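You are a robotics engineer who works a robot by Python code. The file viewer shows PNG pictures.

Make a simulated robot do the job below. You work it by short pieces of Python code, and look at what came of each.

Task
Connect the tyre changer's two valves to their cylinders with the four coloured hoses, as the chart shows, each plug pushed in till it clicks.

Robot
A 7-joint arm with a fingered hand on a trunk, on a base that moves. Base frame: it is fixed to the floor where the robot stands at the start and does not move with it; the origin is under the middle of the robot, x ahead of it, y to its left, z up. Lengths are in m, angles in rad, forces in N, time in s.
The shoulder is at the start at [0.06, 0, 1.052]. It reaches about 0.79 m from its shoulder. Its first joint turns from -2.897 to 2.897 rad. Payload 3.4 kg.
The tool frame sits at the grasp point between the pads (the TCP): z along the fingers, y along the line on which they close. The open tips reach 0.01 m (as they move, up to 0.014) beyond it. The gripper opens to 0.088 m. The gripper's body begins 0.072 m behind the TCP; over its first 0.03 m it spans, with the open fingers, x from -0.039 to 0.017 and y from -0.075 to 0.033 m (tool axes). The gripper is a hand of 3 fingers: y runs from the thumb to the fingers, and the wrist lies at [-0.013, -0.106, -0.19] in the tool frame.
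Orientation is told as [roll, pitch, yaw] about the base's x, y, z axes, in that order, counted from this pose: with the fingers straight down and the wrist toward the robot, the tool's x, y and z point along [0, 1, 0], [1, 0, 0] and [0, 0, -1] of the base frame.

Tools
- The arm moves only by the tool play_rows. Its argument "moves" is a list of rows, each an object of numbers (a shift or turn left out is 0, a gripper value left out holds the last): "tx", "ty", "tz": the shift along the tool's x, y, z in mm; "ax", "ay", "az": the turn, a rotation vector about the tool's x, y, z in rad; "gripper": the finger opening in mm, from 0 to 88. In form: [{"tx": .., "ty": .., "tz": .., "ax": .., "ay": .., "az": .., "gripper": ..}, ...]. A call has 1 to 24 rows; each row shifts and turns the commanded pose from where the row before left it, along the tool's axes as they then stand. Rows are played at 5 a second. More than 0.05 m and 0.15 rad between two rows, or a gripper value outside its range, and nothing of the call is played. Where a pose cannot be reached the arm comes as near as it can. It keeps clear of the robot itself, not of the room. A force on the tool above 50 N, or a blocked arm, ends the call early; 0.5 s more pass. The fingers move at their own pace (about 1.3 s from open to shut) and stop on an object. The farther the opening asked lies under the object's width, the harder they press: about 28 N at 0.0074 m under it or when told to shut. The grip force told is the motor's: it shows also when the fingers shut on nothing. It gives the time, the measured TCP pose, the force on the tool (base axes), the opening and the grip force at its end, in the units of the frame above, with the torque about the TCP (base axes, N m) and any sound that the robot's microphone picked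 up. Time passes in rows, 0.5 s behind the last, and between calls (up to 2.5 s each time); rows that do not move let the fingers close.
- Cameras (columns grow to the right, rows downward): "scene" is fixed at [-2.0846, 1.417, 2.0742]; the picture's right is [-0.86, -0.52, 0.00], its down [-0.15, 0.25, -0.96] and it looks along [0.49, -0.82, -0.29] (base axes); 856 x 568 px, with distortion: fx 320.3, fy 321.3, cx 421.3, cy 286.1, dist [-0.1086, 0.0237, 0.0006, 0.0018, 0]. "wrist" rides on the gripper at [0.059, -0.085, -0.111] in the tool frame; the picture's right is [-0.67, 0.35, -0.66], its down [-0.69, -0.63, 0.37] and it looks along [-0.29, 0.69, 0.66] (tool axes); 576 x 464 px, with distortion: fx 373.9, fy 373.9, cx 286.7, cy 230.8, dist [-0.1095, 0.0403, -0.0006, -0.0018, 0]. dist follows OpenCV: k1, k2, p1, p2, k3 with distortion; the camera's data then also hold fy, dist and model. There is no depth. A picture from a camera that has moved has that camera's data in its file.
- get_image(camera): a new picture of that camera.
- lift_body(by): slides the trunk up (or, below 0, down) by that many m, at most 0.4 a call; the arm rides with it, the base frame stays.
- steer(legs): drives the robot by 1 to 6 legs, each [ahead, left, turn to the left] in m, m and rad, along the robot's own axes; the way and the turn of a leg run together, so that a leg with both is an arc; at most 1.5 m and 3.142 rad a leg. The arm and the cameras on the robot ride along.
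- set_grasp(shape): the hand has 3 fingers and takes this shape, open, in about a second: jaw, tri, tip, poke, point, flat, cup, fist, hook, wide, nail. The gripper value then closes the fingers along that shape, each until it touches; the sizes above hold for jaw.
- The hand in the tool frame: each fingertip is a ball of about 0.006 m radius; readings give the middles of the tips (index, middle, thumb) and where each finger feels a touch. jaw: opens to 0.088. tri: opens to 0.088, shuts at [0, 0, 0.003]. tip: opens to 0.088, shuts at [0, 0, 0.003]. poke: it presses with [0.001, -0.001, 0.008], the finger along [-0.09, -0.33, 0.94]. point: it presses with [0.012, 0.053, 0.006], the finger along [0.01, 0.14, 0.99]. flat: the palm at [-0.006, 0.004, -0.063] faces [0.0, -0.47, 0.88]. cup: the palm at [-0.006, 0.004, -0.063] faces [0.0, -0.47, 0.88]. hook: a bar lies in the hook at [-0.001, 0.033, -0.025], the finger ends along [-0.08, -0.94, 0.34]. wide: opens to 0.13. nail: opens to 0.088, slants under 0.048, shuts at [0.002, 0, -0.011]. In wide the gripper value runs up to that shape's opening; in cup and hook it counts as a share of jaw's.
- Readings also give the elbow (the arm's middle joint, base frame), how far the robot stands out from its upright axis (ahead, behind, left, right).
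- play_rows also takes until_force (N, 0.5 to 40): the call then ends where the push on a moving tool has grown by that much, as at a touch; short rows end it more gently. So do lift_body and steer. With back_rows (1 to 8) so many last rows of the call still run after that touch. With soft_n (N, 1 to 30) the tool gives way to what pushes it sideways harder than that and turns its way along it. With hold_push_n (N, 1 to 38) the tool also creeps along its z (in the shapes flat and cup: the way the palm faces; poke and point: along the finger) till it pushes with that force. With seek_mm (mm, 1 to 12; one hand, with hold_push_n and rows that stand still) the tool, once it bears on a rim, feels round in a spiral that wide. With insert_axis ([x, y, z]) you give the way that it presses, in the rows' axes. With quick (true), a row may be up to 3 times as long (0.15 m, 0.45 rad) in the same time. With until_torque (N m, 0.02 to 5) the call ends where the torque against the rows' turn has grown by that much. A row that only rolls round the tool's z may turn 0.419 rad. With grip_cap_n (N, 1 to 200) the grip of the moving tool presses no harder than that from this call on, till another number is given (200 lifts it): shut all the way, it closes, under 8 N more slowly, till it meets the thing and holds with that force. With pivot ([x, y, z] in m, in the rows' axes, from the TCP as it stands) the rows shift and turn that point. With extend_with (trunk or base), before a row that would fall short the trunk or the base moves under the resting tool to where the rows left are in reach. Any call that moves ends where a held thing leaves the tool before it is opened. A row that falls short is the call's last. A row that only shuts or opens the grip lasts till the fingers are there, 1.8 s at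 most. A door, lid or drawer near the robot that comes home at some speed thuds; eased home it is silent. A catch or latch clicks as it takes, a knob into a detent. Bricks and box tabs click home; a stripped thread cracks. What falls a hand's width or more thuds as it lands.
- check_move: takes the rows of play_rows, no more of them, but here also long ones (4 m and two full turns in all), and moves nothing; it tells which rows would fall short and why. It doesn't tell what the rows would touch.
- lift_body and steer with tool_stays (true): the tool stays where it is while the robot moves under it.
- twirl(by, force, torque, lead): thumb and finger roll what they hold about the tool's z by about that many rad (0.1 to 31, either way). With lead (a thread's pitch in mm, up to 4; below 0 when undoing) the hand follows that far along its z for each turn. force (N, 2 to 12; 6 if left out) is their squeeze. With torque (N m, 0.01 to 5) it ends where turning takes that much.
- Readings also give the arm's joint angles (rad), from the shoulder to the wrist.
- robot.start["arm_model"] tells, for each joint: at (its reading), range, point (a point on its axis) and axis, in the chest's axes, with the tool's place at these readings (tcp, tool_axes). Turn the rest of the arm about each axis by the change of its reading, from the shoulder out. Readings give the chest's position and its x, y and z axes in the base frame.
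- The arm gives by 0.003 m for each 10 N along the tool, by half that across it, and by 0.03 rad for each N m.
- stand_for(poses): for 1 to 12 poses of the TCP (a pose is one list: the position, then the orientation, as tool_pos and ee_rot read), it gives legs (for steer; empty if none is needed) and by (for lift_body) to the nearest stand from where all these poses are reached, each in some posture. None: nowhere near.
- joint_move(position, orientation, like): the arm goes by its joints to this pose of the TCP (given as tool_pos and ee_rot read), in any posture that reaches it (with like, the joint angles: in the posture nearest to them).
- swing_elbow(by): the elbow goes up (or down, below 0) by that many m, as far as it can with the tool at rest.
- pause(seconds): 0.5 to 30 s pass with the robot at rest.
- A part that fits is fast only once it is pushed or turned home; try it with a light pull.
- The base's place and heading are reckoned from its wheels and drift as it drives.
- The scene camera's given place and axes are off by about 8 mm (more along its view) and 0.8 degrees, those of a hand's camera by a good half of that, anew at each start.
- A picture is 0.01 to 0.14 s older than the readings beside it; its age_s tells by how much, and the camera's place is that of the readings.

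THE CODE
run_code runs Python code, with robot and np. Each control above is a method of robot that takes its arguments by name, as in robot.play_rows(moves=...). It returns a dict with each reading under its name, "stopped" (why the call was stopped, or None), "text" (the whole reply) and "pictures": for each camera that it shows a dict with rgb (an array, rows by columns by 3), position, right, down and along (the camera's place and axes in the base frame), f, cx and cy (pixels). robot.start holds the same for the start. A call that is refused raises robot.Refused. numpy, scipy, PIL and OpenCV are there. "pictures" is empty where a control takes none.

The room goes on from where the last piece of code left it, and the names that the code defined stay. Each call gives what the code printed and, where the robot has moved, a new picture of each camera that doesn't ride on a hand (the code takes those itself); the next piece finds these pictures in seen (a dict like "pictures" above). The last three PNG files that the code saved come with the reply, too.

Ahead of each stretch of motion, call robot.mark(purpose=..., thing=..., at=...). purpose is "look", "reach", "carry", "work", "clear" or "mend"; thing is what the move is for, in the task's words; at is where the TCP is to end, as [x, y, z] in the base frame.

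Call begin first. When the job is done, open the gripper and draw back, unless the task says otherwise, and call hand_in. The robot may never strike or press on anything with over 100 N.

Request:
begin()

```text
The code runs in /workdir/runs/start0.
time_s: 0.0
tool_pos: [0.4643, -0.033, 1.1885]
ee_rot: [0.0, 0.0, 0.0]
contact_force: [0.6, -0.7, -0.6]
moment: [0.0, 0.02, -0.03]
finger_gap: 0.0873
grasp_force: 0.1
shape: jaw
fingertips: [[0.0057, 0.0488, 0.0023], [-0.0093, 0.0501, 0.0023], [-0.0005, -0.0496, 0.0006]]
joint angles: [0.089, -0.147, -0.056, 1.623, 0.094, 1.026, -0.169]
elbow: [0.0548, -0.0014, 1.3143]
trunk travel left (down, up): [-0.525, 0.065]
robot x, y, heading: [0.0, -0.0003, 0.003]
stands out: [0.528, 0.245, 0.238, 0.237]
chest position: [-0.0003, 0.0012, 1.0517]
chest axes: [[1.0, 0.0, 0.0005], [0.0, 1.0, -0.0005], [-0.0005, 0.0005, 1.0]]
at 0 s; pictures: scene
```

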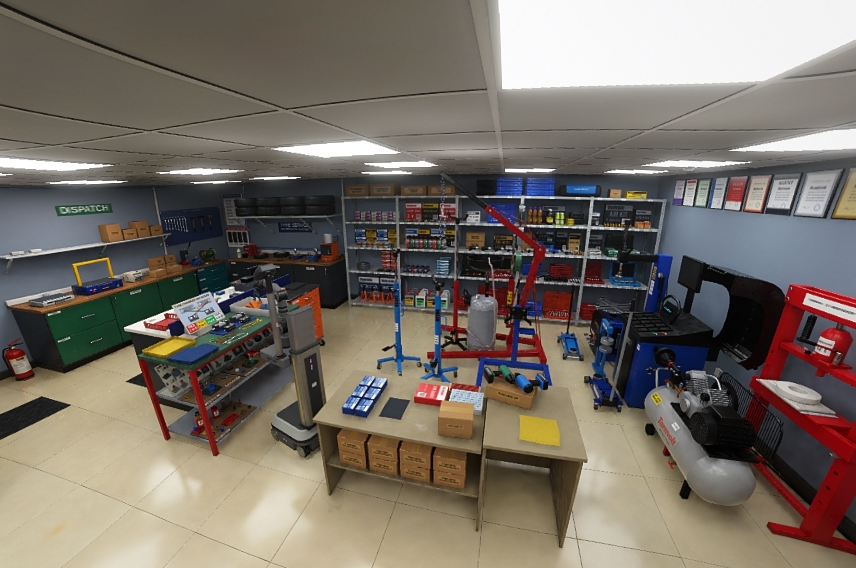

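```python
from PIL import Image
import cv2, json
print({k:(v if k not in('pictures','text') else None) for k,v in robot.start.items()})
s=robot.start['pictures']['scene']
print({k:v for k,v in s.items() if k!='rgb'})
im=Image.fromarray(s['rgb']).crop((120,240,360,470)).resize((1200,1150),Image.LANCZOS); im.save('s.png')
r=robot.get_image(camera='wrist')
w=r['pictures']['wrist']
print({k:v for k,v in w.items() if k!='rgb'})
Image.fromarray(w['rgb']).resize((1152,928),Image.LANCZOS).save('w.png')
```

```text
{'stopped': None, 'text': None, 'time_s': 0.0, 'tool_pos': [0.4643, -0.033, 1.1885], 'ee_rot': [0.0, 0.0, 0.0], 'contact_force': [0.6, -0.7, -0.6], 'moment': [0.0, 0.02, -0.03], 'finger_gap': 0.0873, 'grasp_force': 0.1, 'shape': 'jaw', 'fingertips': [[0.0057, 0.0488, 0.0023], [-0.0093, 0.0501, 0.0023], [-0.0005, -0.0496, 0.0006]], 'joint angles': [0.089, -0.147, -0.056, 1.623, 0.094, 1.026, -0.169], 'elbow': [0.0548, -0.0014, 1.3143], 'trunk travel left (down, up)': [-0.525, 0.065], 'robot x, y, heading': [0.0, -0.0003, 0.003], 'stands out': [0.528, 0.245, 0.238, 0.237], 'chest position': [-0.0003, 0.0012, 1.0517], 'chest axes': [[1.0, 0.0, 0.0005], [0.0, 1.0, -0.0005], [-0.0005, 0.0005, 1.0]], 'pictures': None, 'arm_model': {'at': [0.08919, -0.14643, -0.05603, 1.62298, 0.09372, 1.02643, -0.1693], 'range': [[-2.86234, 2.86234], [-1.46608, 2.05949], [-2.56563, 2.56563], [0.03491, 2.56563], [-2.86234, 2.86234], [-2.00713, 2.00713], [-3.00197, 3.00197]], 'point': [[0.0605, -0.0004, -0.1532], [0.0605, -0.0005, 0.0003], [0.0492, 0.0005, 0.0776], [0.0564, -0.0022, 0.2629], [0.1511, -0.0163, 0.3063], [0.3592, -0.0468, 0.326], [0.4013, -0.0468, 0.2701]], 'axis': [[-0.0005, 0.0005, -1.0], [0.089, 0.996, 0.0004], [-0.1448, 0.0125, 0.9894], [0.144, 0.9895, 0.0086], [0.9851, -0.1442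, 0.0933], [0.1346, 0.9857, 0.1018], [0.6014, 0.0003, -0.7989]], 'slides': [False, False, False, False, False, False, False], 'tcp': [0.465, -0.034, 0.1361], 'tool_axes': [[0.0, 1.0, 0.0004], [1.0, 0.0, -0.0005], [-0.0005, 0.0004, -1.0]]}}
{'position': array([-2.0846,  1.417 ,  2.0742]), 'right': array([-0.856, -0.517,  0.   ]), 'down': array([-0.1511,  0.2501, -0.9564]), 'along': array([ 0.4945, -0.8186, -0.2922]), 'f': 320.3, 'cx': 421.3, 'cy': 286.1, 'fy': 321.3, 'dist': array([-0.1086,  0.0237,  0.0006,  0.0018,  0.    ]), 'model': 'radial', 'age_s': 0.046}
{'position': array([0.3804, 0.0275, 1.2987]), 'right': array([ 0.349 , -0.6709,  0.6542]), 'down': array([-0.6297, -0.685 , -0.3665]), 'along': array([ 0.694 , -0.2841, -0.6616]), 'f': 373.9, 'cx': 286.7, 'cy': 230.8, 'fy': 373.9, 'dist': array([-0.1095,  0.0403, -0.0006, -0.0018,  0.    ]), 'model': 'radial', 'age_s': 0.042}
at 0 s; pictures: s.png, w.png
```

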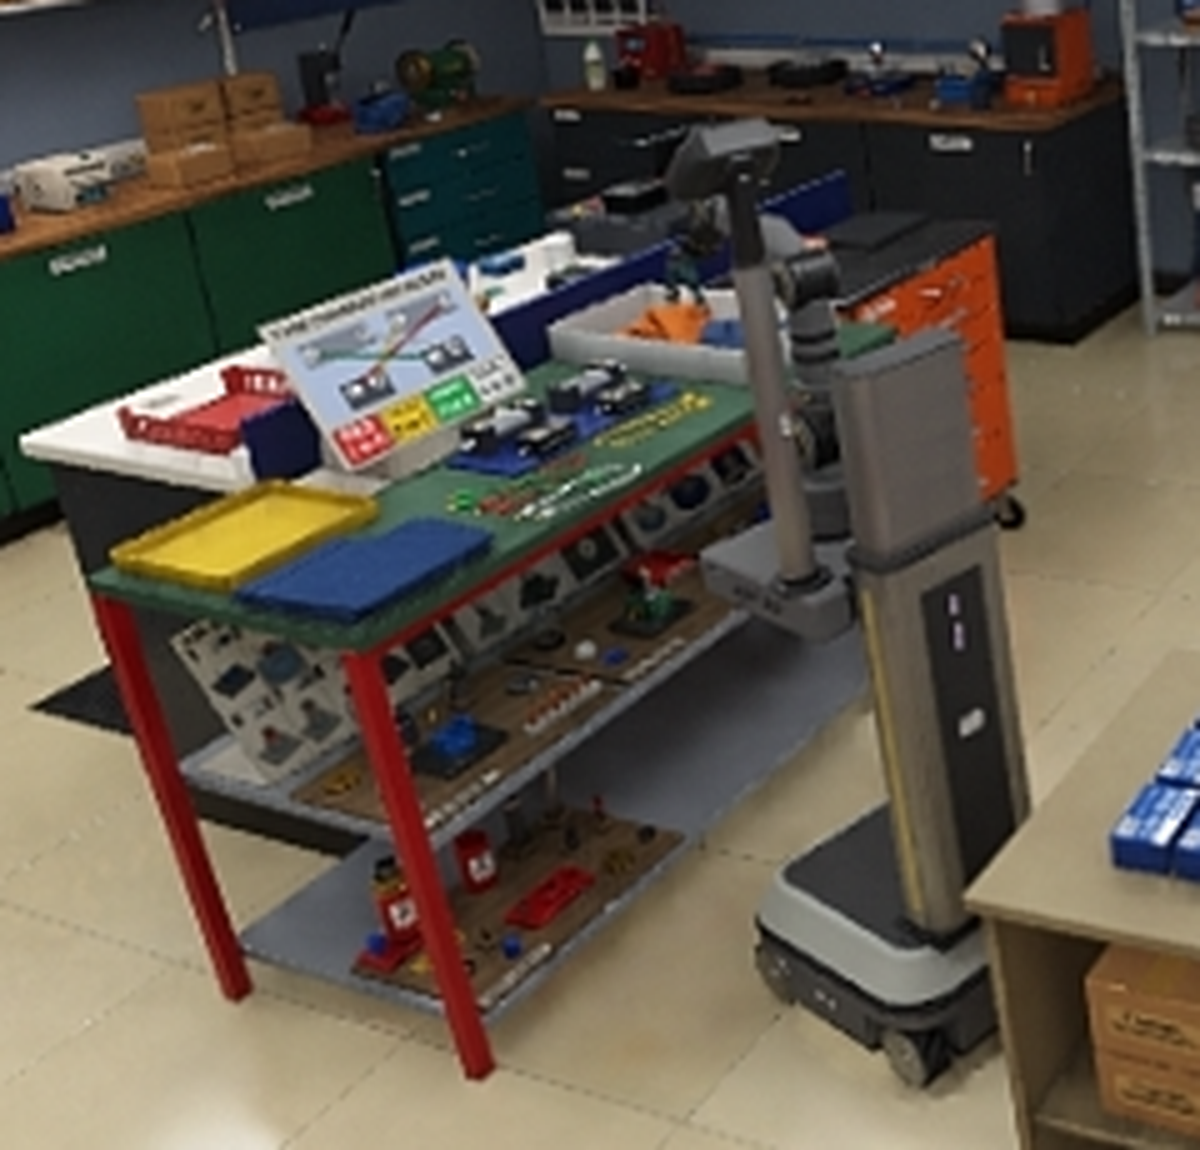

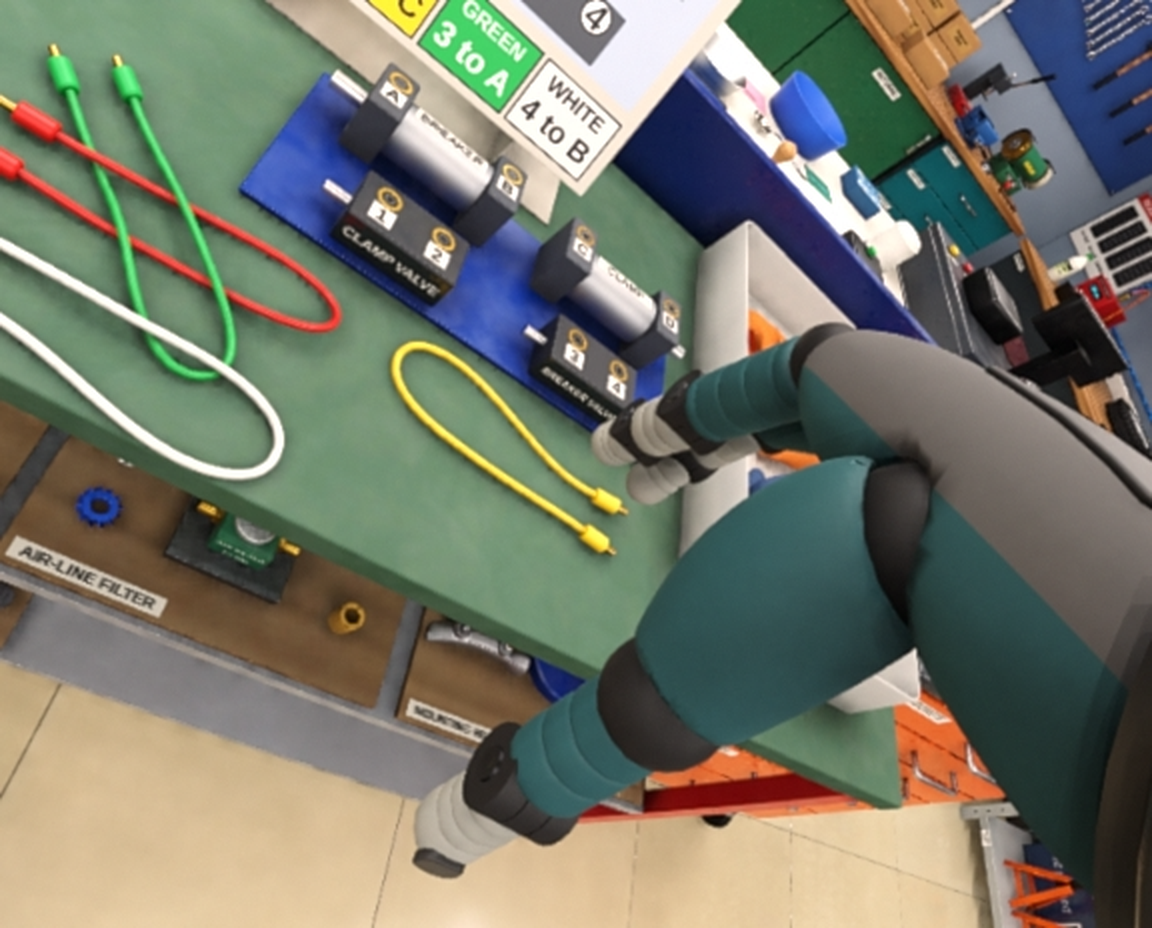

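```python
from scipy.spatial.transform import Rotation as Rot
def Kd(c): return np.array([[c['f'],0,c['cx']],[0,c.get('fy',c['f']),c['cy']],[0,0,1.]]), np.array(c['dist'],float)
def Rc(c):
    M=np.array([c['right'],c['down'],c['along']],float); u,_,vt=np.linalg.svd(M); return u@vt
def ray(c,uv):
    K,d=Kd(c); p=cv2.undistortPointsIter(np.array(uv,float).reshape(-1,1,2),K,d,None,None,(3,100,1e-10)).reshape(-1,2)
    v=np.c_[p,np.ones(len(p))]@Rc(c); v/=np.linalg.norm(v,axis=1)[:,None]
    return v[0] if np.ndim(uv)==1 else v
def proj(c,P):
    K,d=Kd(c); Q=(np.array(P,float).reshape(-1,3)-c['position'])@Rc(c).T
    x=Q[:,0]/Q[:,2]; y=Q[:,1]/Q[:,2]; r2=x*x+y*y
    k=1+d[0]*r2+d[1]*r2*r2
    xd=x*k+2*d[2]*x*y+d[3]*(r2+2*x*x); yd=y*k+d[2]*(r2+2*y*y)+2*d[3]*x*y
    o=np.c_[K[0,0]*xd+K[0,2],K[1,1]*yd+K[1,2]]; o[Q[:,2]<=0]=-1e4
    return o[0] if np.ndim(P)==1 else o
def onz(c,uv,z):
    v=ray(c,uv); return c['position']+v*((z-c['position'][2])/v[...,2])[...,None]
def tri(obs):
    A=np.zeros((3,3));b=np.zeros(3)
    for c,uv in obs:
        v=ray(c,uv);M=np.eye(3)-np.outer(v,v);A+=M;b+=M@c['position']
    P=np.linalg.solve(A,b); return P,[np.round(proj(c,P)-np.array(uv),1) for c,uv in obs]
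def crop(c,box,sc,name,grid=0):
    from PIL import ImageDraw
    im=Image.fromarray(c['rgb']).crop(box); im=im.resize((im.width*sc,im.height*sc),Image.BICUBIC)
    if grid:
        d=ImageDraw.Draw(im)
        for x in range((box[0]//grid+1)*grid,box[2],grid):
            d.line([((x-box[0]+.5)*sc,0),((x-box[0]+.5)*sc,8)],fill='magenta'); d.text(((x-box[0]+.5)*sc+2,8),str(x),fill='magenta')
        for y in range((box[1]//grid+1)*grid,box[3],grid):
            d.line([(0,(y-box[1]+.5)*sc),(8,(y-box[1]+.5)*sc)],fill='magenta'); d.text((10,(y-box[1]+.5)*sc-5),str(y),fill='magenta')
    if name: im.save(name)
    return im
def ortho(c,z,xr,yr,res,name,g=0.05):
    from PIL import ImageDraw
    xs=np.arange(xr[1],xr[0],-res); ys=np.arange(yr[1],yr[0],-res)
    X,Y=np.meshgrid(xs,ys,indexing='ij'); uv=proj(c,np.c_[X.ravel(),Y.ravel(),np.full(X.size,z)]).reshape(X.shape+(2,)).astype(np.float32)
    im=Image.fromarray(cv2.remap(c['rgb'],uv[...,0],uv[...,1],cv2.INTER_CUBIC)); d=ImageDraw.Draw(im)
    for x in np.arange(np.ceil(xr[0]/g)*g,xr[1],g):
        for y in np.arange(np.ceil(yr[0]/g)*g,yr[1],g):
            u,v=(yr[1]-y)/res,(xr[1]-x)/res; d.line([(u-3,v),(u+3,v)],fill='magenta'); d.line([(u,v-3),(u,v+3)],fill='magenta')
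        d.text((0,(xr[1]-x)/res),'%.3f'%x,fill='magenta')
    for y in np.arange(np.ceil(yr[0]/g)*g,yr[1],g): d.text(((yr[1]-y)/res,0),'%.3f'%y,fill='magenta')
    if name: im.save(name)
    return im
w0=w; s0=s
crop(s0,(165,285,275,360),11,'s.png',10)
crop(w0,(0,0,360,300),4,'w.png',20)
```

```text
at 0 s; pictures: s.png, w.png
```

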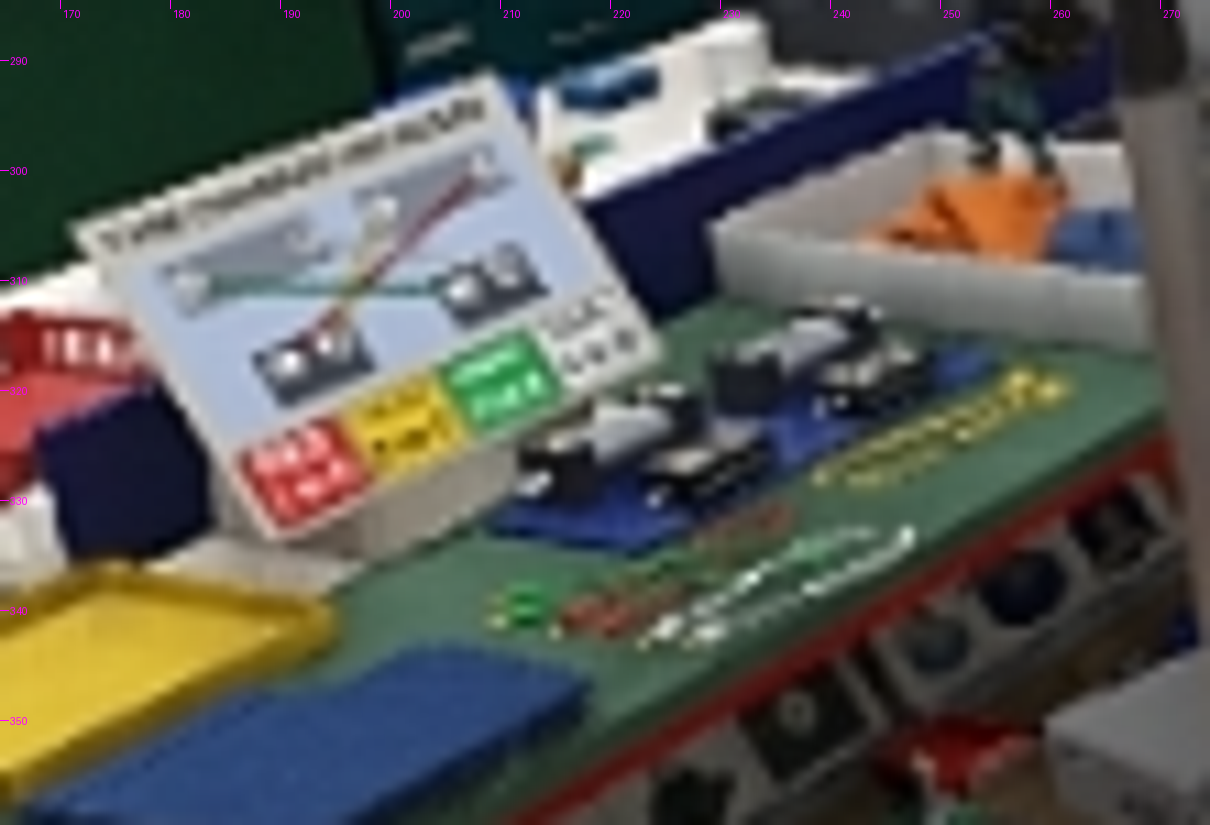

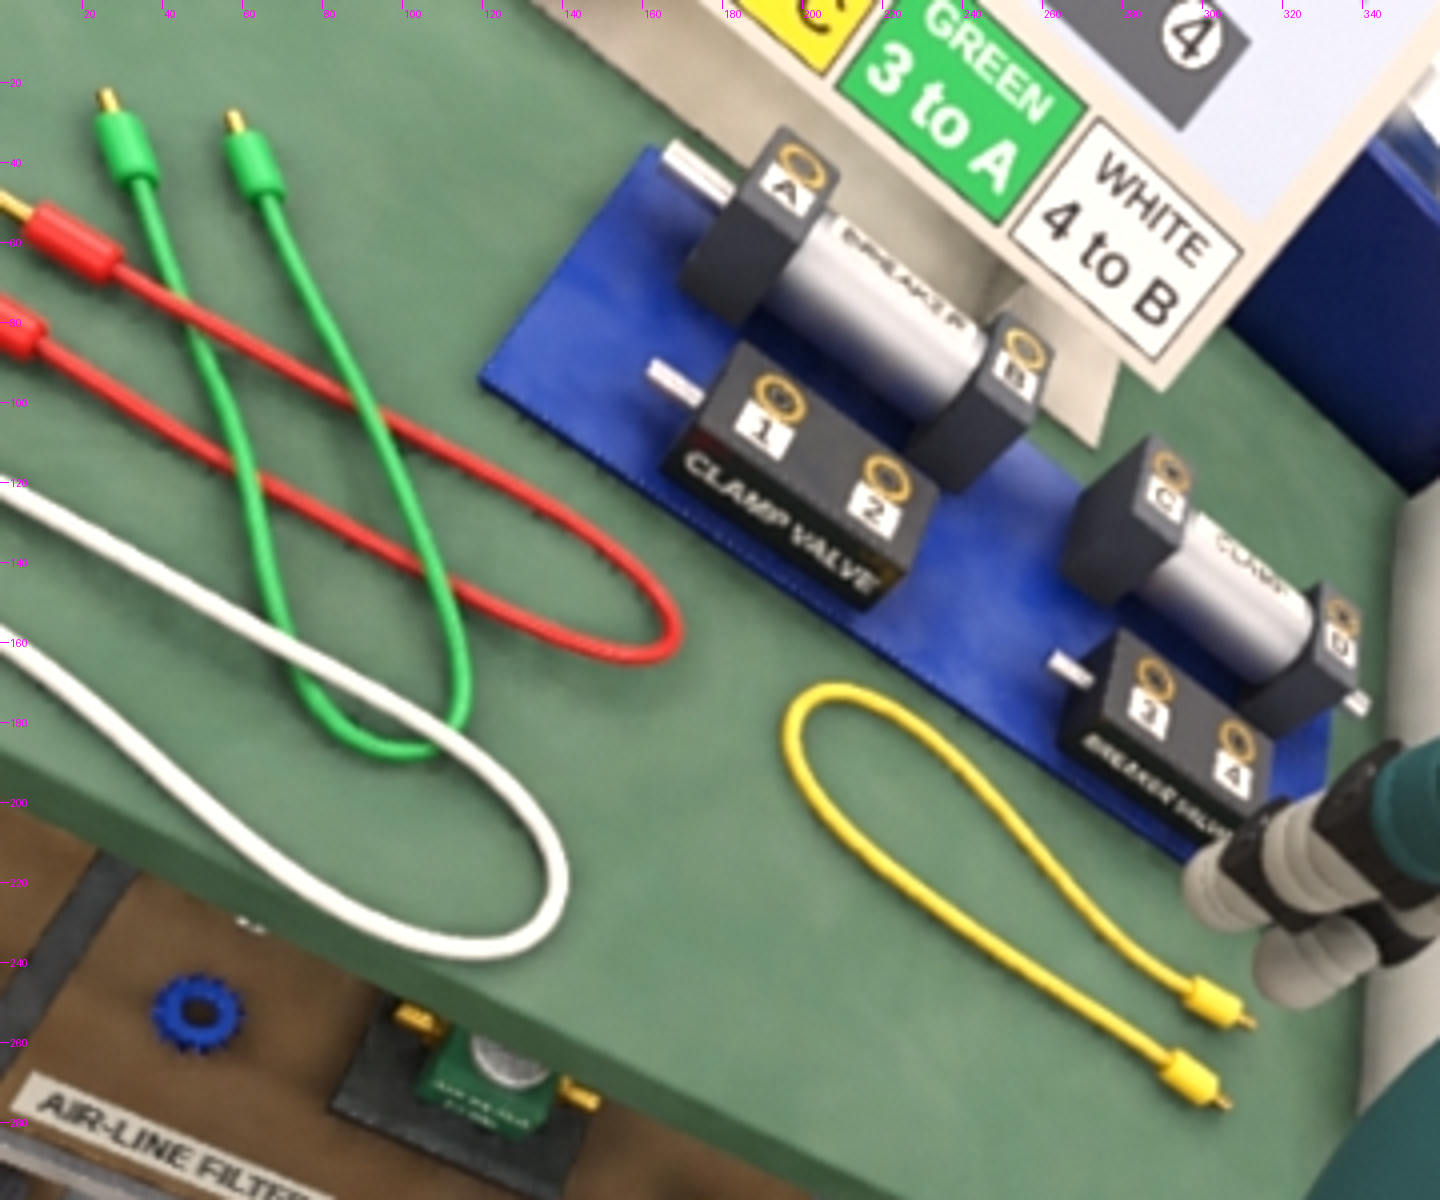

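```python
pairs={'plate FL':((221.3,334.5),(119.5,94.5)),'plate BL':((209,332),(161.5,36)),'chart corner':((224.8,316.5),(290,97)),
'yel1':((257,319.5),(302,250)),'yel2':((259.7,320),(296.5,268.5)),'yelU':((239,328),(196,178)),'whiteU':((247.3,333.6),(137,230)),'tray corner':((229.5,305.5),(374,111)),'grn':((212,340),(31,36))}
for k,(a,b) in pairs.items(): 
    P,e=tri([(s0,a),(w0,b)]); print(k,P.round(3),e)
```

```text
plate FL [0.811 0.185 0.834] [array([-0.3, -0.2]), array([-0.3,  1.9])]
plate BL [0.966 0.229 0.843] [array([-0.9, -0.8]), array([-2.2,  6. ])]
chart corner [ 1.101 -0.008  0.885] [array([-0.5, -0.5]), array([-1.4,  3. ])]
yel1 [ 0.874 -0.226  0.822] [array([-0.,  0.]), array([0. , 0.1])]
yel2 [ 0.824 -0.228  0.827] [array([ 0.1, -0. ]), array([-0.3, -0.7])]
yelU [0.799 0.013 0.836] [array([-0.1, -0. ]), array([-0. ,  0.7])]
whiteU [0.665 0.017 0.814] [array([-0.8, -0.1]), array([0.7, 4.9])]
tray corner [ 1.355 -0.195  0.901] [array([-0.6, -1.1]), array([-3.4,  3.9])]
grn [0.754 0.302 0.846] [array([-0.8, -0.6]), array([-1. ,  6.5])]
at 0 s; pictures: none, as the robot has not moved
```

```python
ortho(w0,0.835,(0.5,1.15),(-0.4,0.45),0.0007,'o.png')
for k,uv in dict(p1=(194,98.3),p2=(220.7,119),p3=(287.7,168.5),p4=(308.3,184),A=(200,41),B=(255.2,86.5),C=(291.5,116.5),D=(334.7,153)).items():
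    print(k,onz(w0,uv,0.87).round(3),onz(w0,uv,0.89).round(3))
print(robot.start['text'])
```

```text
p1 [0.895 0.109 0.87 ] [0.871 0.105 0.89 ]
p2 [0.909 0.055 0.87 ] [0.884 0.054 0.89 ]
p3 [ 0.954 -0.095  0.87 ] [ 0.927 -0.09   0.89 ]
p4 [ 0.969 -0.148  0.87 ] [ 0.942 -0.14   0.89 ]
A [1.024 0.188 0.87 ] [0.994 0.181 0.89 ]
B [1.061 0.059 0.87 ] [1.029 0.057 0.89 ]
C [ 1.089 -0.037  0.87 ] [ 1.056 -0.034  0.89 ]
D [ 1.127 -0.167  0.87 ] [ 1.092 -0.158  0.89 ]
time_s: 0.0
tool_pos: [0.4643, -0.033, 1.1885]
ee_rot: [0.0, 0.0, 0.0]
contact_force: [0.6, -0.7, -0.6]
moment: [0.0, 0.02, -0.03]
finger_gap: 0.0873
grasp_force: 0.1
shape: jaw
fingertips: [[0.0057, 0.0488, 0.0023], [-0.0093, 0.0501, 0.0023], [-0.0005, -0.0496, 0.0006]]
joint angles: [0.089, -0.147, -0.056, 1.623, 0.094, 1.026, -0.169]
elbow: [0.0548, -0.0014, 1.3143]
trunk travel left (down, up): [-0.525, 0.065]
robot x, y, heading: [0.0, -0.0003, 0.003]
stands out: [0.528, 0.245, 0.238, 0.237]
chest position: [-0.0003, 0.0012, 1.0517]
chest axes: [[1.0, 0.0, 0.0005], [0.0, 1.0, -0.0005], [-0.0005, 0.0005, 1.0]]
at 0 s; pictures: o.png
```

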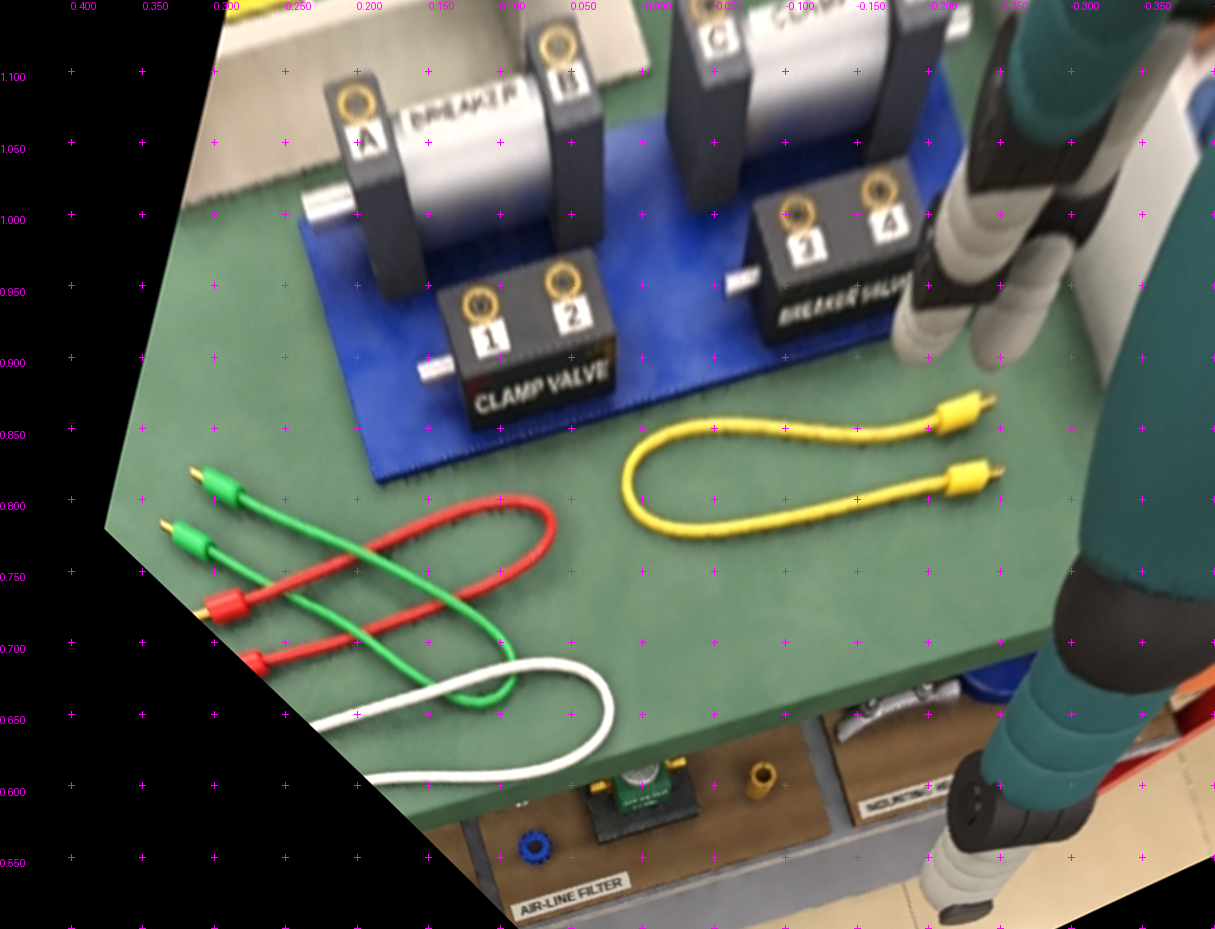

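```python
from PIL import ImageDraw
box=(235,255,345,465); sc=6
im=crop(s0,box,sc,None,10); d=ImageDraw.Draw(im)
def dl(c,pts,col,d=None,box=None,sc=None):
    uv=(proj(c,np.array(pts))-np.array(box[:2])+.5)*sc; d.line([tuple(p) for p in uv],fill=col)
for z,col in((0.0,'yellow'),(0.2,'cyan')):
    dl(s0,[[.25,.238,z],[.25,-.238,z],[-.245,-.238,z],[-.245,.238,z],[.25,.238,z]],col,d,box,sc)
for z,col in((0.8,'red'),):
    dl(s0,[[.15,.15,z],[.15,-.15,z],[-.1,-.15,z],[-.1,.15,z],[.15,.15,z]],col,d,box,sc)
dl(s0,[[0.06,0,0.6],[0.06,0,1.052],[0.055,0,1.314],[0.359,-0.047,1.378],[0.4643,-0.033,1.1885]],'lime',d,box,sc)
im.save('s.png')
AM=robot.start['arm_model']
q0=np.array(AM['at']); JR=np.array(AM['range']); JP=np.array(AM['point']); JA=np.array(AM['axis']); JA/=np.linalg.norm(JA,axis=1)[:,None]
T0p=np.array(AM['tcp']); T0R=Rot.from_matrix(np.array(AM['tool_axes']).T).as_matrix()
def rv(a,t):
    K=np.array([[0,-a[2],a[1]],[a[2],0,-a[0]],[-a[1],a[0],0]]); return np.eye(3)+np.sin(t)*K+(1-np.cos(t))*K@K
def fk(q):
    R=np.eye(3);p=np.zeros(3);P=[];A=[]
    for i in range(7):
        P.append(R@JP[i]+p);A.append(R@JA[i])
        Ri=rv(JA[i],q[i]-q0[i]); p=p+R@(JP[i]-Ri@JP[i]); R=R@Ri
    return R@T0p+p,R@T0R,np.array(P),np.array(A)
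R00=np.array([[0,1,0],[1,0,0],[0,0,-1.]]).T
def e2R(e): return Rot.from_euler('xyz',e).as_matrix()@R00
def R2e(R): return Rot.from_matrix(R@R00.T).as_euler('xyz')
print(fk(np.zeros(7))[2].round(3),fk(np.zeros(7))[3].round(2),fk(np.zeros(7))[0])
```

```text
[[ 0.06  -0.    -0.153]
 [ 0.061 -0.001  0.   ]
 [ 0.061 -0.001  0.078]
 [ 0.095 -0.001  0.261]
 [ 0.061 -0.001  0.36 ]
 [ 0.061 -0.001  0.571]
 [ 0.061 -0.001  0.641]] [[-0.  0. -1.]
 [-0.  1.  0.]
 [ 0. -0.  1.]
 [-0.  1.  0.]
 [ 0. -0.  1.]
 [-0.  1.  0.]
 [ 0. -0.  1.]] [0.09064466 0.01180837 0.78664667]
at 0 s; pictures: s.png
```

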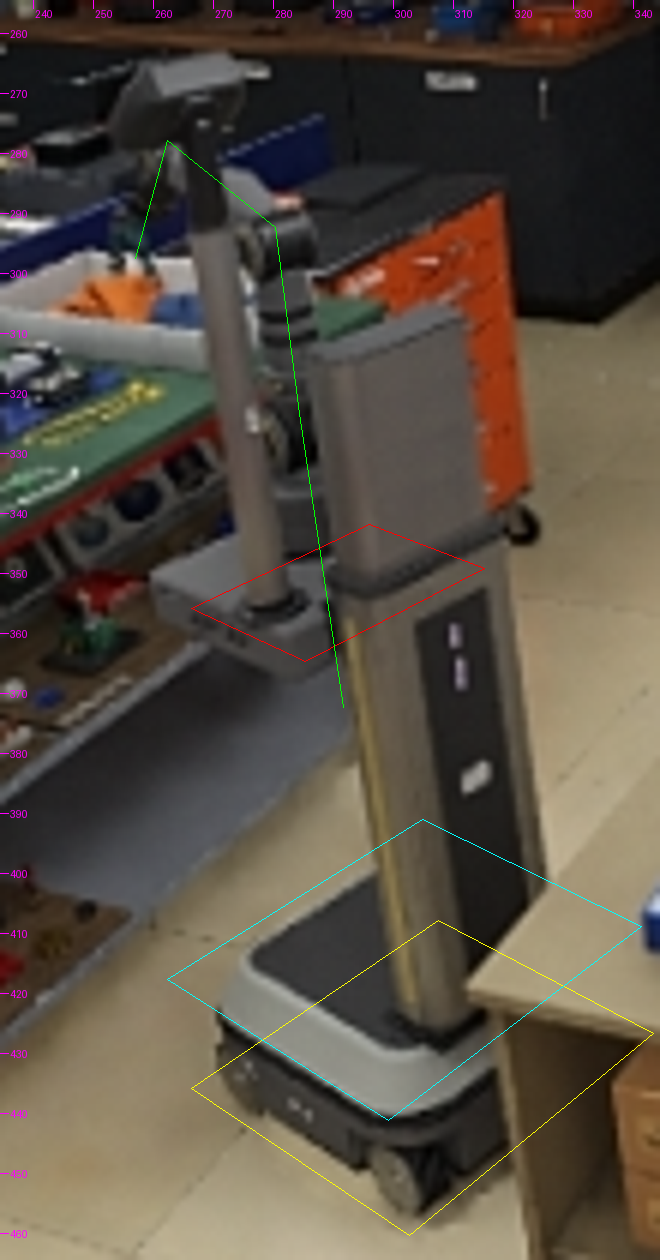

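```python
def ik(p,R,q,chest=None,it=100,bias=None):
    # p,R in chest frame
    q=np.array(q,float)
    for _ in range(it):
        pp,RR,P,A=fk(q)
        e=np.r_[p-pp,0.3*Rot.from_matrix(R@RR.T).as_rotvec()]
        J=np.r_[np.cross(A,pp-P).T,0.3*A.T]
        Ji=J.T@np.linalg.inv(J@J.T+1e-4*np.eye(6))
        dq=Ji@e
        mid=JR.mean(1);h=(JR[:,1]-JR[:,0])/2
        g=-0.3*((q-mid)/h)**5
        dq+=(np.eye(7)-Ji@J)@g*(1 if _<it-15 else 0)
        dq*=min(1,0.3/np.abs(dq).max()); q=np.clip(q+dq,JR[:,0],JR[:,1])
    pp,RR,P,A=fk(q)
    return q,np.linalg.norm(p-pp),Rot.from_matrix(R@RR.T).magnitude(),P
UP=np.array([0,0,1.])
def hdir(deg): return np.array([np.cos(np.radians(deg)),np.sin(np.radians(deg)),0])
def Rpick(az,t,opt):
    a=hdir(az); t=np.radians(t); z=-np.cos(t)*UP+np.sin(t)*a; x=(np.cos(t)*a+np.sin(t)*UP)*(1 if opt=='A' else -1)
    return np.c_[x,np.cross(z,x),z]
def Rins(az,t,opt):
    # az: side on which the hand stands, seen from the port
    n=hdir(az); a=-UP; t=np.radians(t); z=-np.cos(t)*n+np.sin(t)*a; x=(np.cos(t)*a+np.sin(t)*n)*(1 if opt=='A' else -1)
    return np.c_[x,np.cross(z,x),z]
Rb=rv(UP,np.radians(16))
pts=dict(Y=((0.86,-0.22,0.84),[Rpick(-90,40,'B')]),W=((0.61,0.27,0.84),[Rpick(90,45,'A')]),G=((0.81,0.295,0.84),[Rpick(45,45,'A')]))
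for k,p in dict(p1=(0.895,0.109,0.89),p4=(0.969,-0.148,0.89),A=(0.994,0.181,0.91),B=(1.029,0.057,0.91),C=(1.056,-0.034,0.91),D=(1.092,-0.158,0.91)).items():
    pts[k]=(p,[Rins(a,45,'A') for a in (90,135,180,215)]+[Rins(a,40,'B') for a in (-90,-135,-180)])
for (v,u) in ((0.31,-0.24),):
    for k,(p,Rs) in pts.items():
        pc=Rb.T@np.array(p)-np.array([v,u,1.052])
        for R in Rs:
            q,e,er,P=ik(pc,R,q0); print(k,pc.round(2),q.round(2),round(e,3),round(er,2),'elbow',P[3].round(2),'wrist',P[5].round(2))
```

```text
Y [ 0.46 -0.21 -0.21] [ 1.08  0.67  0.78  2.25 -2.42  0.8   1.43] 0.0 0.0 elbow [ 0.17 -0.15  0.19] wrist [ 0.35 -0.1  -0.06]
W [ 0.35  0.33 -0.21] [-1.02  0.54 -0.22  2.39  0.01 -0.74  1.16] 0.0 0.0 elbow [0.15 0.13 0.21] wrist [ 0.24  0.19 -0.09]
G [ 0.55  0.3  -0.21] [ 0.18  1.45  1.23  1.72 -2.51  1.35  2.88] 0.0 0.0 elbow [ 0.32 -0.02  0.02] wrist [ 0.37  0.27 -0.09]
p1 [ 0.58  0.1  -0.16] [-0.53  0.81 -0.05  1.47 -1.22  0.95  1.04] 0.0 0.0 elbow [0.24 0.11 0.16] wrist [ 0.47  0.22 -0.02]
p1 [ 0.58  0.1  -0.16] [ 0.37  0.68  0.77  1.97 -2.31  0.62  1.12] 0.0 0.0 elbow [ 0.24 -0.04  0.19] wrist [ 0.42  0.11 -0.02]
p1 [ 0.58  0.1  -0.16] [-0.99  1.31 -1.35  1.88  2.35  1.48 -2.88] 0.0 0.0 elbow [0.23 0.19 0.06] wrist [ 0.46 -0.01 -0.02]
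p1 [ 0.58  0.1  -0.16] [ 0.88  1.5   1.44  1.4  -0.56  0.98 -2.3 ] 0.0 0.0 elbow [ 0.25 -0.18  0.01] wrist [ 0.54 -0.06 -0.02]
p1 [ 0.58  0.1  -0.16] [ 0.44  0.76  0.37  1.75  1.52  0.58 -1.25] 0.0 0.0 elbow [ 0.25 -0.07  0.17] wrist [ 0.47 -0.06 -0.05]
p1 [ 0.58  0.1  -0.16] [ 0.06  0.56  0.26  2.1   0.39 -0.58  0.74] 0.0 0.0 elbow [ 0.23 -0.    0.2 ] wrist [ 0.4   0.06 -0.05]
p1 [ 0.58  0.1  -0.16] [ 0.46  1.65  1.48  1.74 -2.61  1.95  3.  ] 0.0 0.01 elbow [ 0.31 -0.08 -0.02] wrist [ 0.43  0.2  -0.05]
p4 [ 0.58 -0.17 -0.16] [-0.44  0.77 -0.68  1.77 -1.54  0.22  1.28] 0.0 0.0 elbow [0.25 0.07 0.17] wrist [ 0.47 -0.04 -0.02]
p4 [ 0.58 -0.17 -0.16] [-0.62  1.35 -1.39  1.9   2.43  1.19 -2.64] 0.0 0.0 elbow [0.29 0.12 0.05] wrist [ 0.42 -0.16 -0.02]
p4 [ 0.58 -0.17 -0.16] [ 1.36  1.46  1.4   1.4  -0.54  0.86 -2.24] 0.0 0.0 elbow [ 0.15 -0.25  0.02] wrist [ 0.46 -0.28 -0.02]
p4 [ 0.58 -0.17 -0.16] [ 0.68  1.57  1.12  0.15 -0.21  1.85 -2.88] 0.004 0.01 elbow [ 0.28 -0.14 -0.01] wrist [ 0.53 -0.33 -0.02]
p4 [ 0.58 -0.17 -0.16] [ 0.76  1.09  0.18  1.06  0.99  1.13 -0.9 ] 0.0 0.0 elbow [ 0.24 -0.17  0.09] wrist [ 0.47 -0.32 -0.05]
p4 [ 0.58 -0.17 -0.16] [ 0.45  0.66 -0.11  1.87  2.17  0.62 -1.4 ] 0.0 0.0 elbow [ 0.23 -0.08  0.18] wrist [ 0.4  -0.2  -0.05]
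p4 [ 0.58 -0.17 -0.16] [ 0.6   0.67  0.48  1.97  0.95 -0.81  0.36] 0.0 0.0 elbow [ 0.22 -0.09  0.19] wrist [ 0.43 -0.06 -0.05]
A [ 0.7   0.14 -0.14] [-0.46  1.46  0.01  0.2  -0.97  1.22  0.41] 0.016 0.01 elbow [ 0.3   0.12 -0.  ] wrist [0.58 0.25 0.  ]
A [ 0.7   0.14 -0.14] [-0.53  0.88 -0.33  1.31 -0.94  0.1   0.27] 0.0 0.0 elbow [0.26 0.1  0.14] wrist [0.53 0.15 0.  ]
A [ 0.7   0.14 -0.14] [ 0.5   1.21  1.07  1.2  -0.39  0.4  -1.8 ] 0.0 0.0 elbow [ 0.29 -0.09  0.08] wrist [0.57 0.03 0.  ]
A [ 0.7   0.14 -0.14] [ 0.09  1.34  0.27  0.43  0.71  1.32 -2.66] 0.019 0.02 elbow [ 0.32 -0.01  0.03] wrist [ 0.63 -0.02  0.  ]
A [ 0.7   0.14 -0.14] [ 0.18  1.08  0.29  1.04  1.06  0.59 -0.6 ] 0.0 0.0 elbow [ 0.3  -0.03  0.09] wrist [ 0.59 -0.01 -0.03]
A [ 0.7   0.14 -0.14] [-0.47  0.84 -0.33  1.51  0.43 -0.18  1.01] 0.0 0.0 elbow [0.26 0.09 0.15] wrist [ 0.51  0.11 -0.03]
A [ 0.7   0.14 -0.14] [-0.96  1.47 -1.28  0.93  0.31  0.86  2.42] 0.0 0.0 elbow [0.24 0.19 0.02] wrist [ 0.54  0.25 -0.03]
B [ 0.69  0.01 -0.14] [-0.32  1.09 -0.14  0.88 -0.98  0.85  0.57] 0.0 0.0 elbow [0.3  0.07 0.09] wrist [0.59 0.14 0.  ]
B [ 0.69  0.01 -0.14] [-0.13  0.77 -0.1   1.47 -0.35 -0.06 -0.61] 0.0 0.0 elbow [0.26 0.02 0.16] wrist [0.53 0.02 0.  ]
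B [ 0.69  0.01 -0.14] [ 0.76  1.32  1.21  1.15 -0.39  0.61 -2.04] 0.0 0.0 elbow [ 0.27 -0.15  0.05] wrist [ 0.57 -0.09  0.  ]
B [ 0.69  0.01 -0.14] [ 0.25  1.36  0.05  0.38  0.9   1.53 -2.79] 0.033 0.03 elbow [ 0.31 -0.06  0.02] wrist [ 0.62 -0.14  0.  ]
B [ 0.69  0.01 -0.14] [ 0.34  1.16  0.17  0.86  1.04  0.87 -0.61] 0.0 0.0 elbow [ 0.3  -0.08  0.07] wrist [ 0.59 -0.14 -0.03]
B [ 0.69  0.01 -0.14] [ 0.54  0.9   0.67  1.58  0.6  -0.32  0.04] 0.0 0.0 elbow [ 0.26 -0.1   0.14] wrist [ 0.51 -0.02 -0.03]
B [ 0.69  0.01 -0.14] [-0.93  1.42 -1.31  1.31  0.53  0.52  2.1 ] 0.0 0.0 elbow [0.24 0.19 0.03] wrist [ 0.54  0.12 -0.03]
C [ 0.7  -0.08 -0.14] [-0.2   1.02 -0.24  1.03 -0.94  0.64  0.52] 0.0 0.0 elbow [0.3  0.04 0.11] wrist [0.59 0.04 0.  ]
C [ 0.7  -0.08 -0.14] [ 0.39  0.81  0.34  1.43 -0.11 -0.02 -1.22] 0.0 0.0 elbow [ 0.26 -0.07  0.16] wrist [ 0.53 -0.07  0.  ]
C [ 0.7  -0.08 -0.14] [ 0.81  1.37  1.2   0.91 -0.28  0.85 -2.25] 0.0 0.0 elbow [ 0.26 -0.17  0.04] wrist [ 0.57 -0.19  0.  ]
C [ 0.7  -0.08 -0.14] [ 0.38  1.39 -0.11  0.33  1.03  1.66 -2.88] 0.058 0.04 elbow [ 0.3  -0.1   0.01] wrist [ 0.59 -0.22  0.  ]
C [ 0.7  -0.08 -0.14] [ 0.42  1.55  0.07  0.14  0.96  1.2  -0.38] 0.006 0.0 elbow [ 0.3  -0.11 -0.03] wrist [ 0.58 -0.23 -0.03]
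C [ 0.7  -0.08 -0.14] [ 0.87  1.07  0.91  1.49  0.8  -0.23 -0.49] 0.0 0.0 elbow [ 0.24 -0.17  0.11] wrist [ 0.51 -0.12 -0.03]
C [ 0.7  -0.08 -0.14] [-0.76  1.34 -1.23  1.39  0.63  0.33  1.84] 0.0 0.0 elbow [0.27 0.15 0.05] wrist [ 0.54  0.02 -0.03]
D [ 0.7  -0.21 -0.14] [-0.01  1.06 -0.35  0.98 -0.7   0.43  0.23] 0.0 0.0 elbow [ 0.3  -0.01  0.1 ] wrist [ 0.59 -0.09  0.  ]
D [ 0.7  -0.21 -0.14] [ 0.81  1.05  0.71  1.19 -0.21  0.19 -1.55] 0.0 0.0 elbow [ 0.24 -0.16  0.11] wrist [ 0.53 -0.2   0.  ]
D [ 0.7  -0.21 -0.14] [ 0.56  1.48  0.12  0.17  0.83  1.34 -2.54] 0.025 0.02 elbow [ 0.28 -0.14 -0.01] wrist [ 0.55 -0.3   0.  ]
D [ 0.7  -0.21 -0.14] [ 0.58  1.52 -0.21  0.07  1.13  1.84 -2.88] 0.11 0.09 elbow [ 0.28 -0.15 -0.02] wrist [ 0.54 -0.32  0.01]
D [ 0.7  -0.21 -0.14] [ 0.62  1.33  0.06  0.53  1.03  1.16 -0.63] 0.053 0.1 elbow [ 0.27 -0.15  0.03] wrist [ 0.53 -0.32 -0.03]
D [ 0.7  -0.21 -0.14] [ 0.67  1.01  0.29  1.16  1.28  0.31 -0.66] 0.0 0.0 elbow [ 0.25 -0.14  0.11] wrist [ 0.51 -0.25 -0.03]
D [ 0.7  -0.21 -0.14] [-0.38  1.22 -1.02  1.32  0.76  0.15  1.42] 0.0 0.0 elbow [0.3  0.07 0.07] wrist [ 0.54 -0.11 -0.03]
at 0 s; pictures: none, as the robot has not moved
```

```python
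crop(s0,(130,310,300,465),7,'s.png',10)
crop(w0,(0,150,460,464),3,'w.png',20)
```

```text
at 0 s; pictures: s.png, w.png
```

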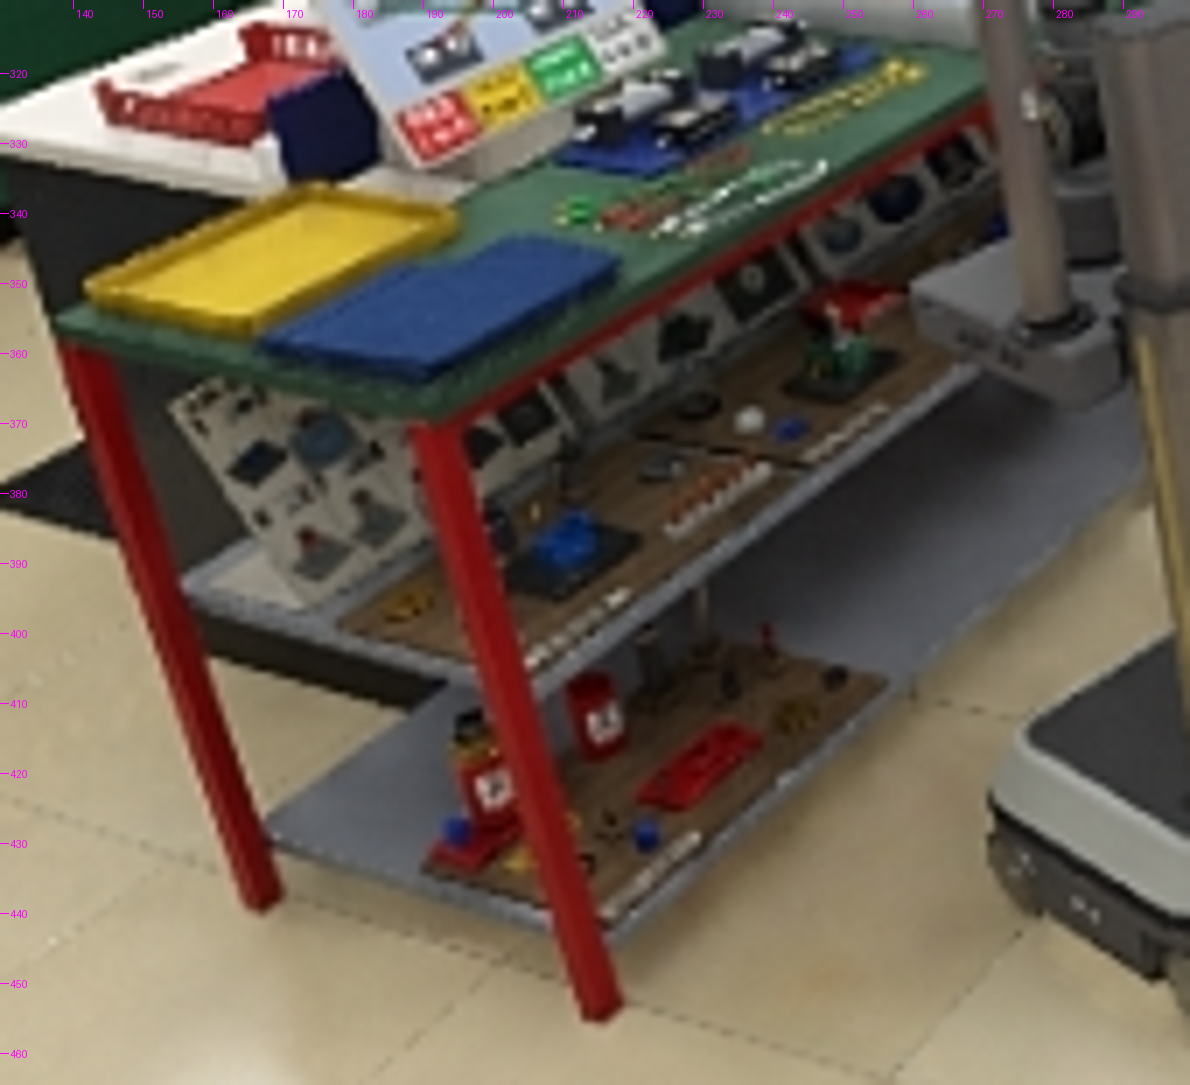

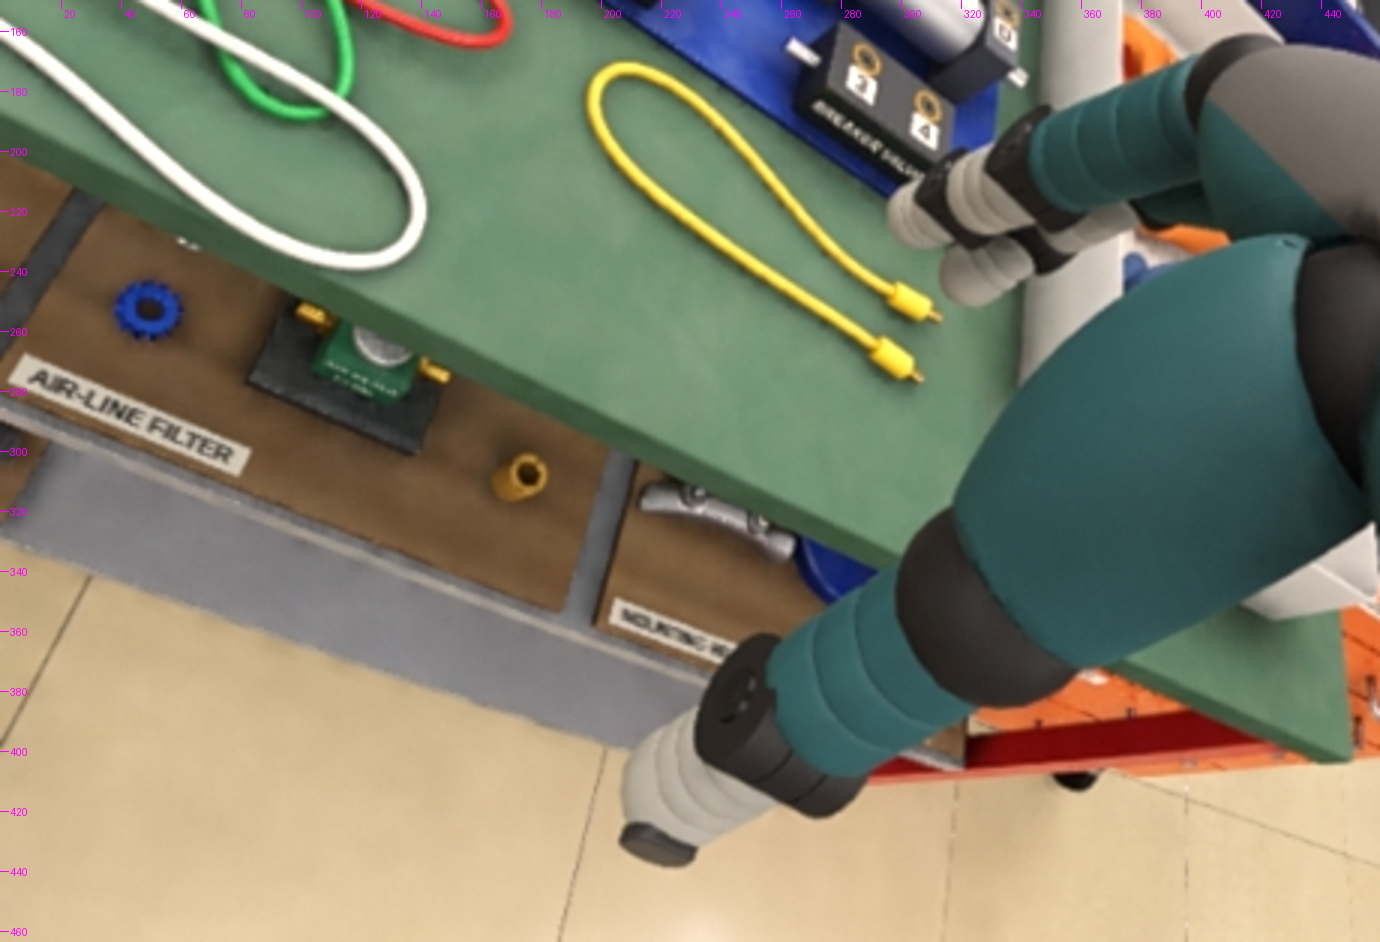

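```python
def line3(a,b):
    out=[]
    n=np.cross(ray(s0,a[0]),ray(s0,a[1]))
    for uv in b:
        v=ray(w0,uv); t=n@(s0['position']-w0['position'])/(n@v); out.append((Rb.T@(w0['position']+t*v)).round(3))
    return out
print('top',line3([(192,366.5),(270,321.5)],[(0,187),(150,265),(298,334),(450,402)]))
print('mid',line3([(207,408),(268,362)],[(0,290),(230,377)]))
print('low',line3([(218,443),(292,378.5)],[(0,329),(207,399)]))
```

```text
top [array([0.61 , 0.003, 0.819]), array([ 0.607, -0.198,  0.822]), array([ 0.613, -0.48 ,  0.819]), array([ 0.623, -1.008,  0.816])]
mid [array([ 0.606, -0.041,  0.425]), array([ 0.612, -0.598,  0.429])]
low [array([ 0.612, -0.077,  0.041]), array([ 0.62 , -0.764,  0.031])]
at 0 s; pictures: none, as the robot has not moved
```

```python
th=np.radians(16.5)-0.003
dtar=(Rb@np.array([0.312,-0.24,0]))[:2]
V=np.array([[np.sin(th)/th,-(1-np.cos(th))/th],[(1-np.cos(th))/th,np.sin(th)/th]])
al=np.linalg.solve(V,dtar); print(al)
robot.mark(purpose='reach',thing='yellow hose',at=[0.82,-0.04,1.19])
r=robot.steer(legs=[[float(al[0]),float(al[1]),float(th)]])
print(r['text'])
PICS=[]
def snap(name='w.png',sc=2):
    g=robot.get_image(camera='wrist'); c=g['pictures']['wrist']; c['r']=last
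    PICS.append(c)
    if name: crop(c,(0,0,576,464),sc,name,50)
    return c
last=r
w1=snap()
print({k:v for k,v in w1.items() if k not in('rgb','r')})
```

```text
[ 0.34296698 -0.19588401]
time_s: 2.6
tool_pos: [0.8344, -0.0513, 1.1885]
ee_rot: [0.0, -0.003, 0.279]
contact_force: [0.6, -0.7, -1.0]
moment: [-0.03, -0.02, 0.0]
finger_gap: 0.0874
grasp_force: 0.1
shape: jaw
fingertips: [[0.0057, 0.0488, 0.0023], [-0.0093, 0.0501, 0.0023], [-0.0005, -0.0496, 0.0006]]
joint angles: [0.089, -0.147, -0.056, 1.625, 0.094, 1.026, -0.171]
elbow: [0.4326, -0.1336, 1.3126]
trunk travel left (down, up): [-0.525, 0.065]
robot x, y, heading: [0.3831, -0.1508, 0.276]
stands out: [0.527, 0.273, 0.261, 0.277]
chest position: [0.378, -0.1468, 1.0505]
chest axes: [[0.9612, 0.2758, 0.0008], [-0.2758, 0.9612, -0.0007], [-0.001, 0.0004, 1.0]]
{'position': array([ 0.7367, -0.0176,  1.2991]), 'right': array([ 0.5198, -0.5463,  0.6568]), 'down': array([-0.4147, -0.8335, -0.3651]), 'along': array([ 0.7468, -0.0827, -0.6599]), 'f': 373.9, 'cx': 286.7, 'cy': 230.8, 'fy': 373.9, 'dist': array([-0.1095,  0.0403, -0.0006, -0.0018,  0.    ]), 'model': 'radial', 'age_s': 0.026}
at 3 s; pictures: scene, w.png
```

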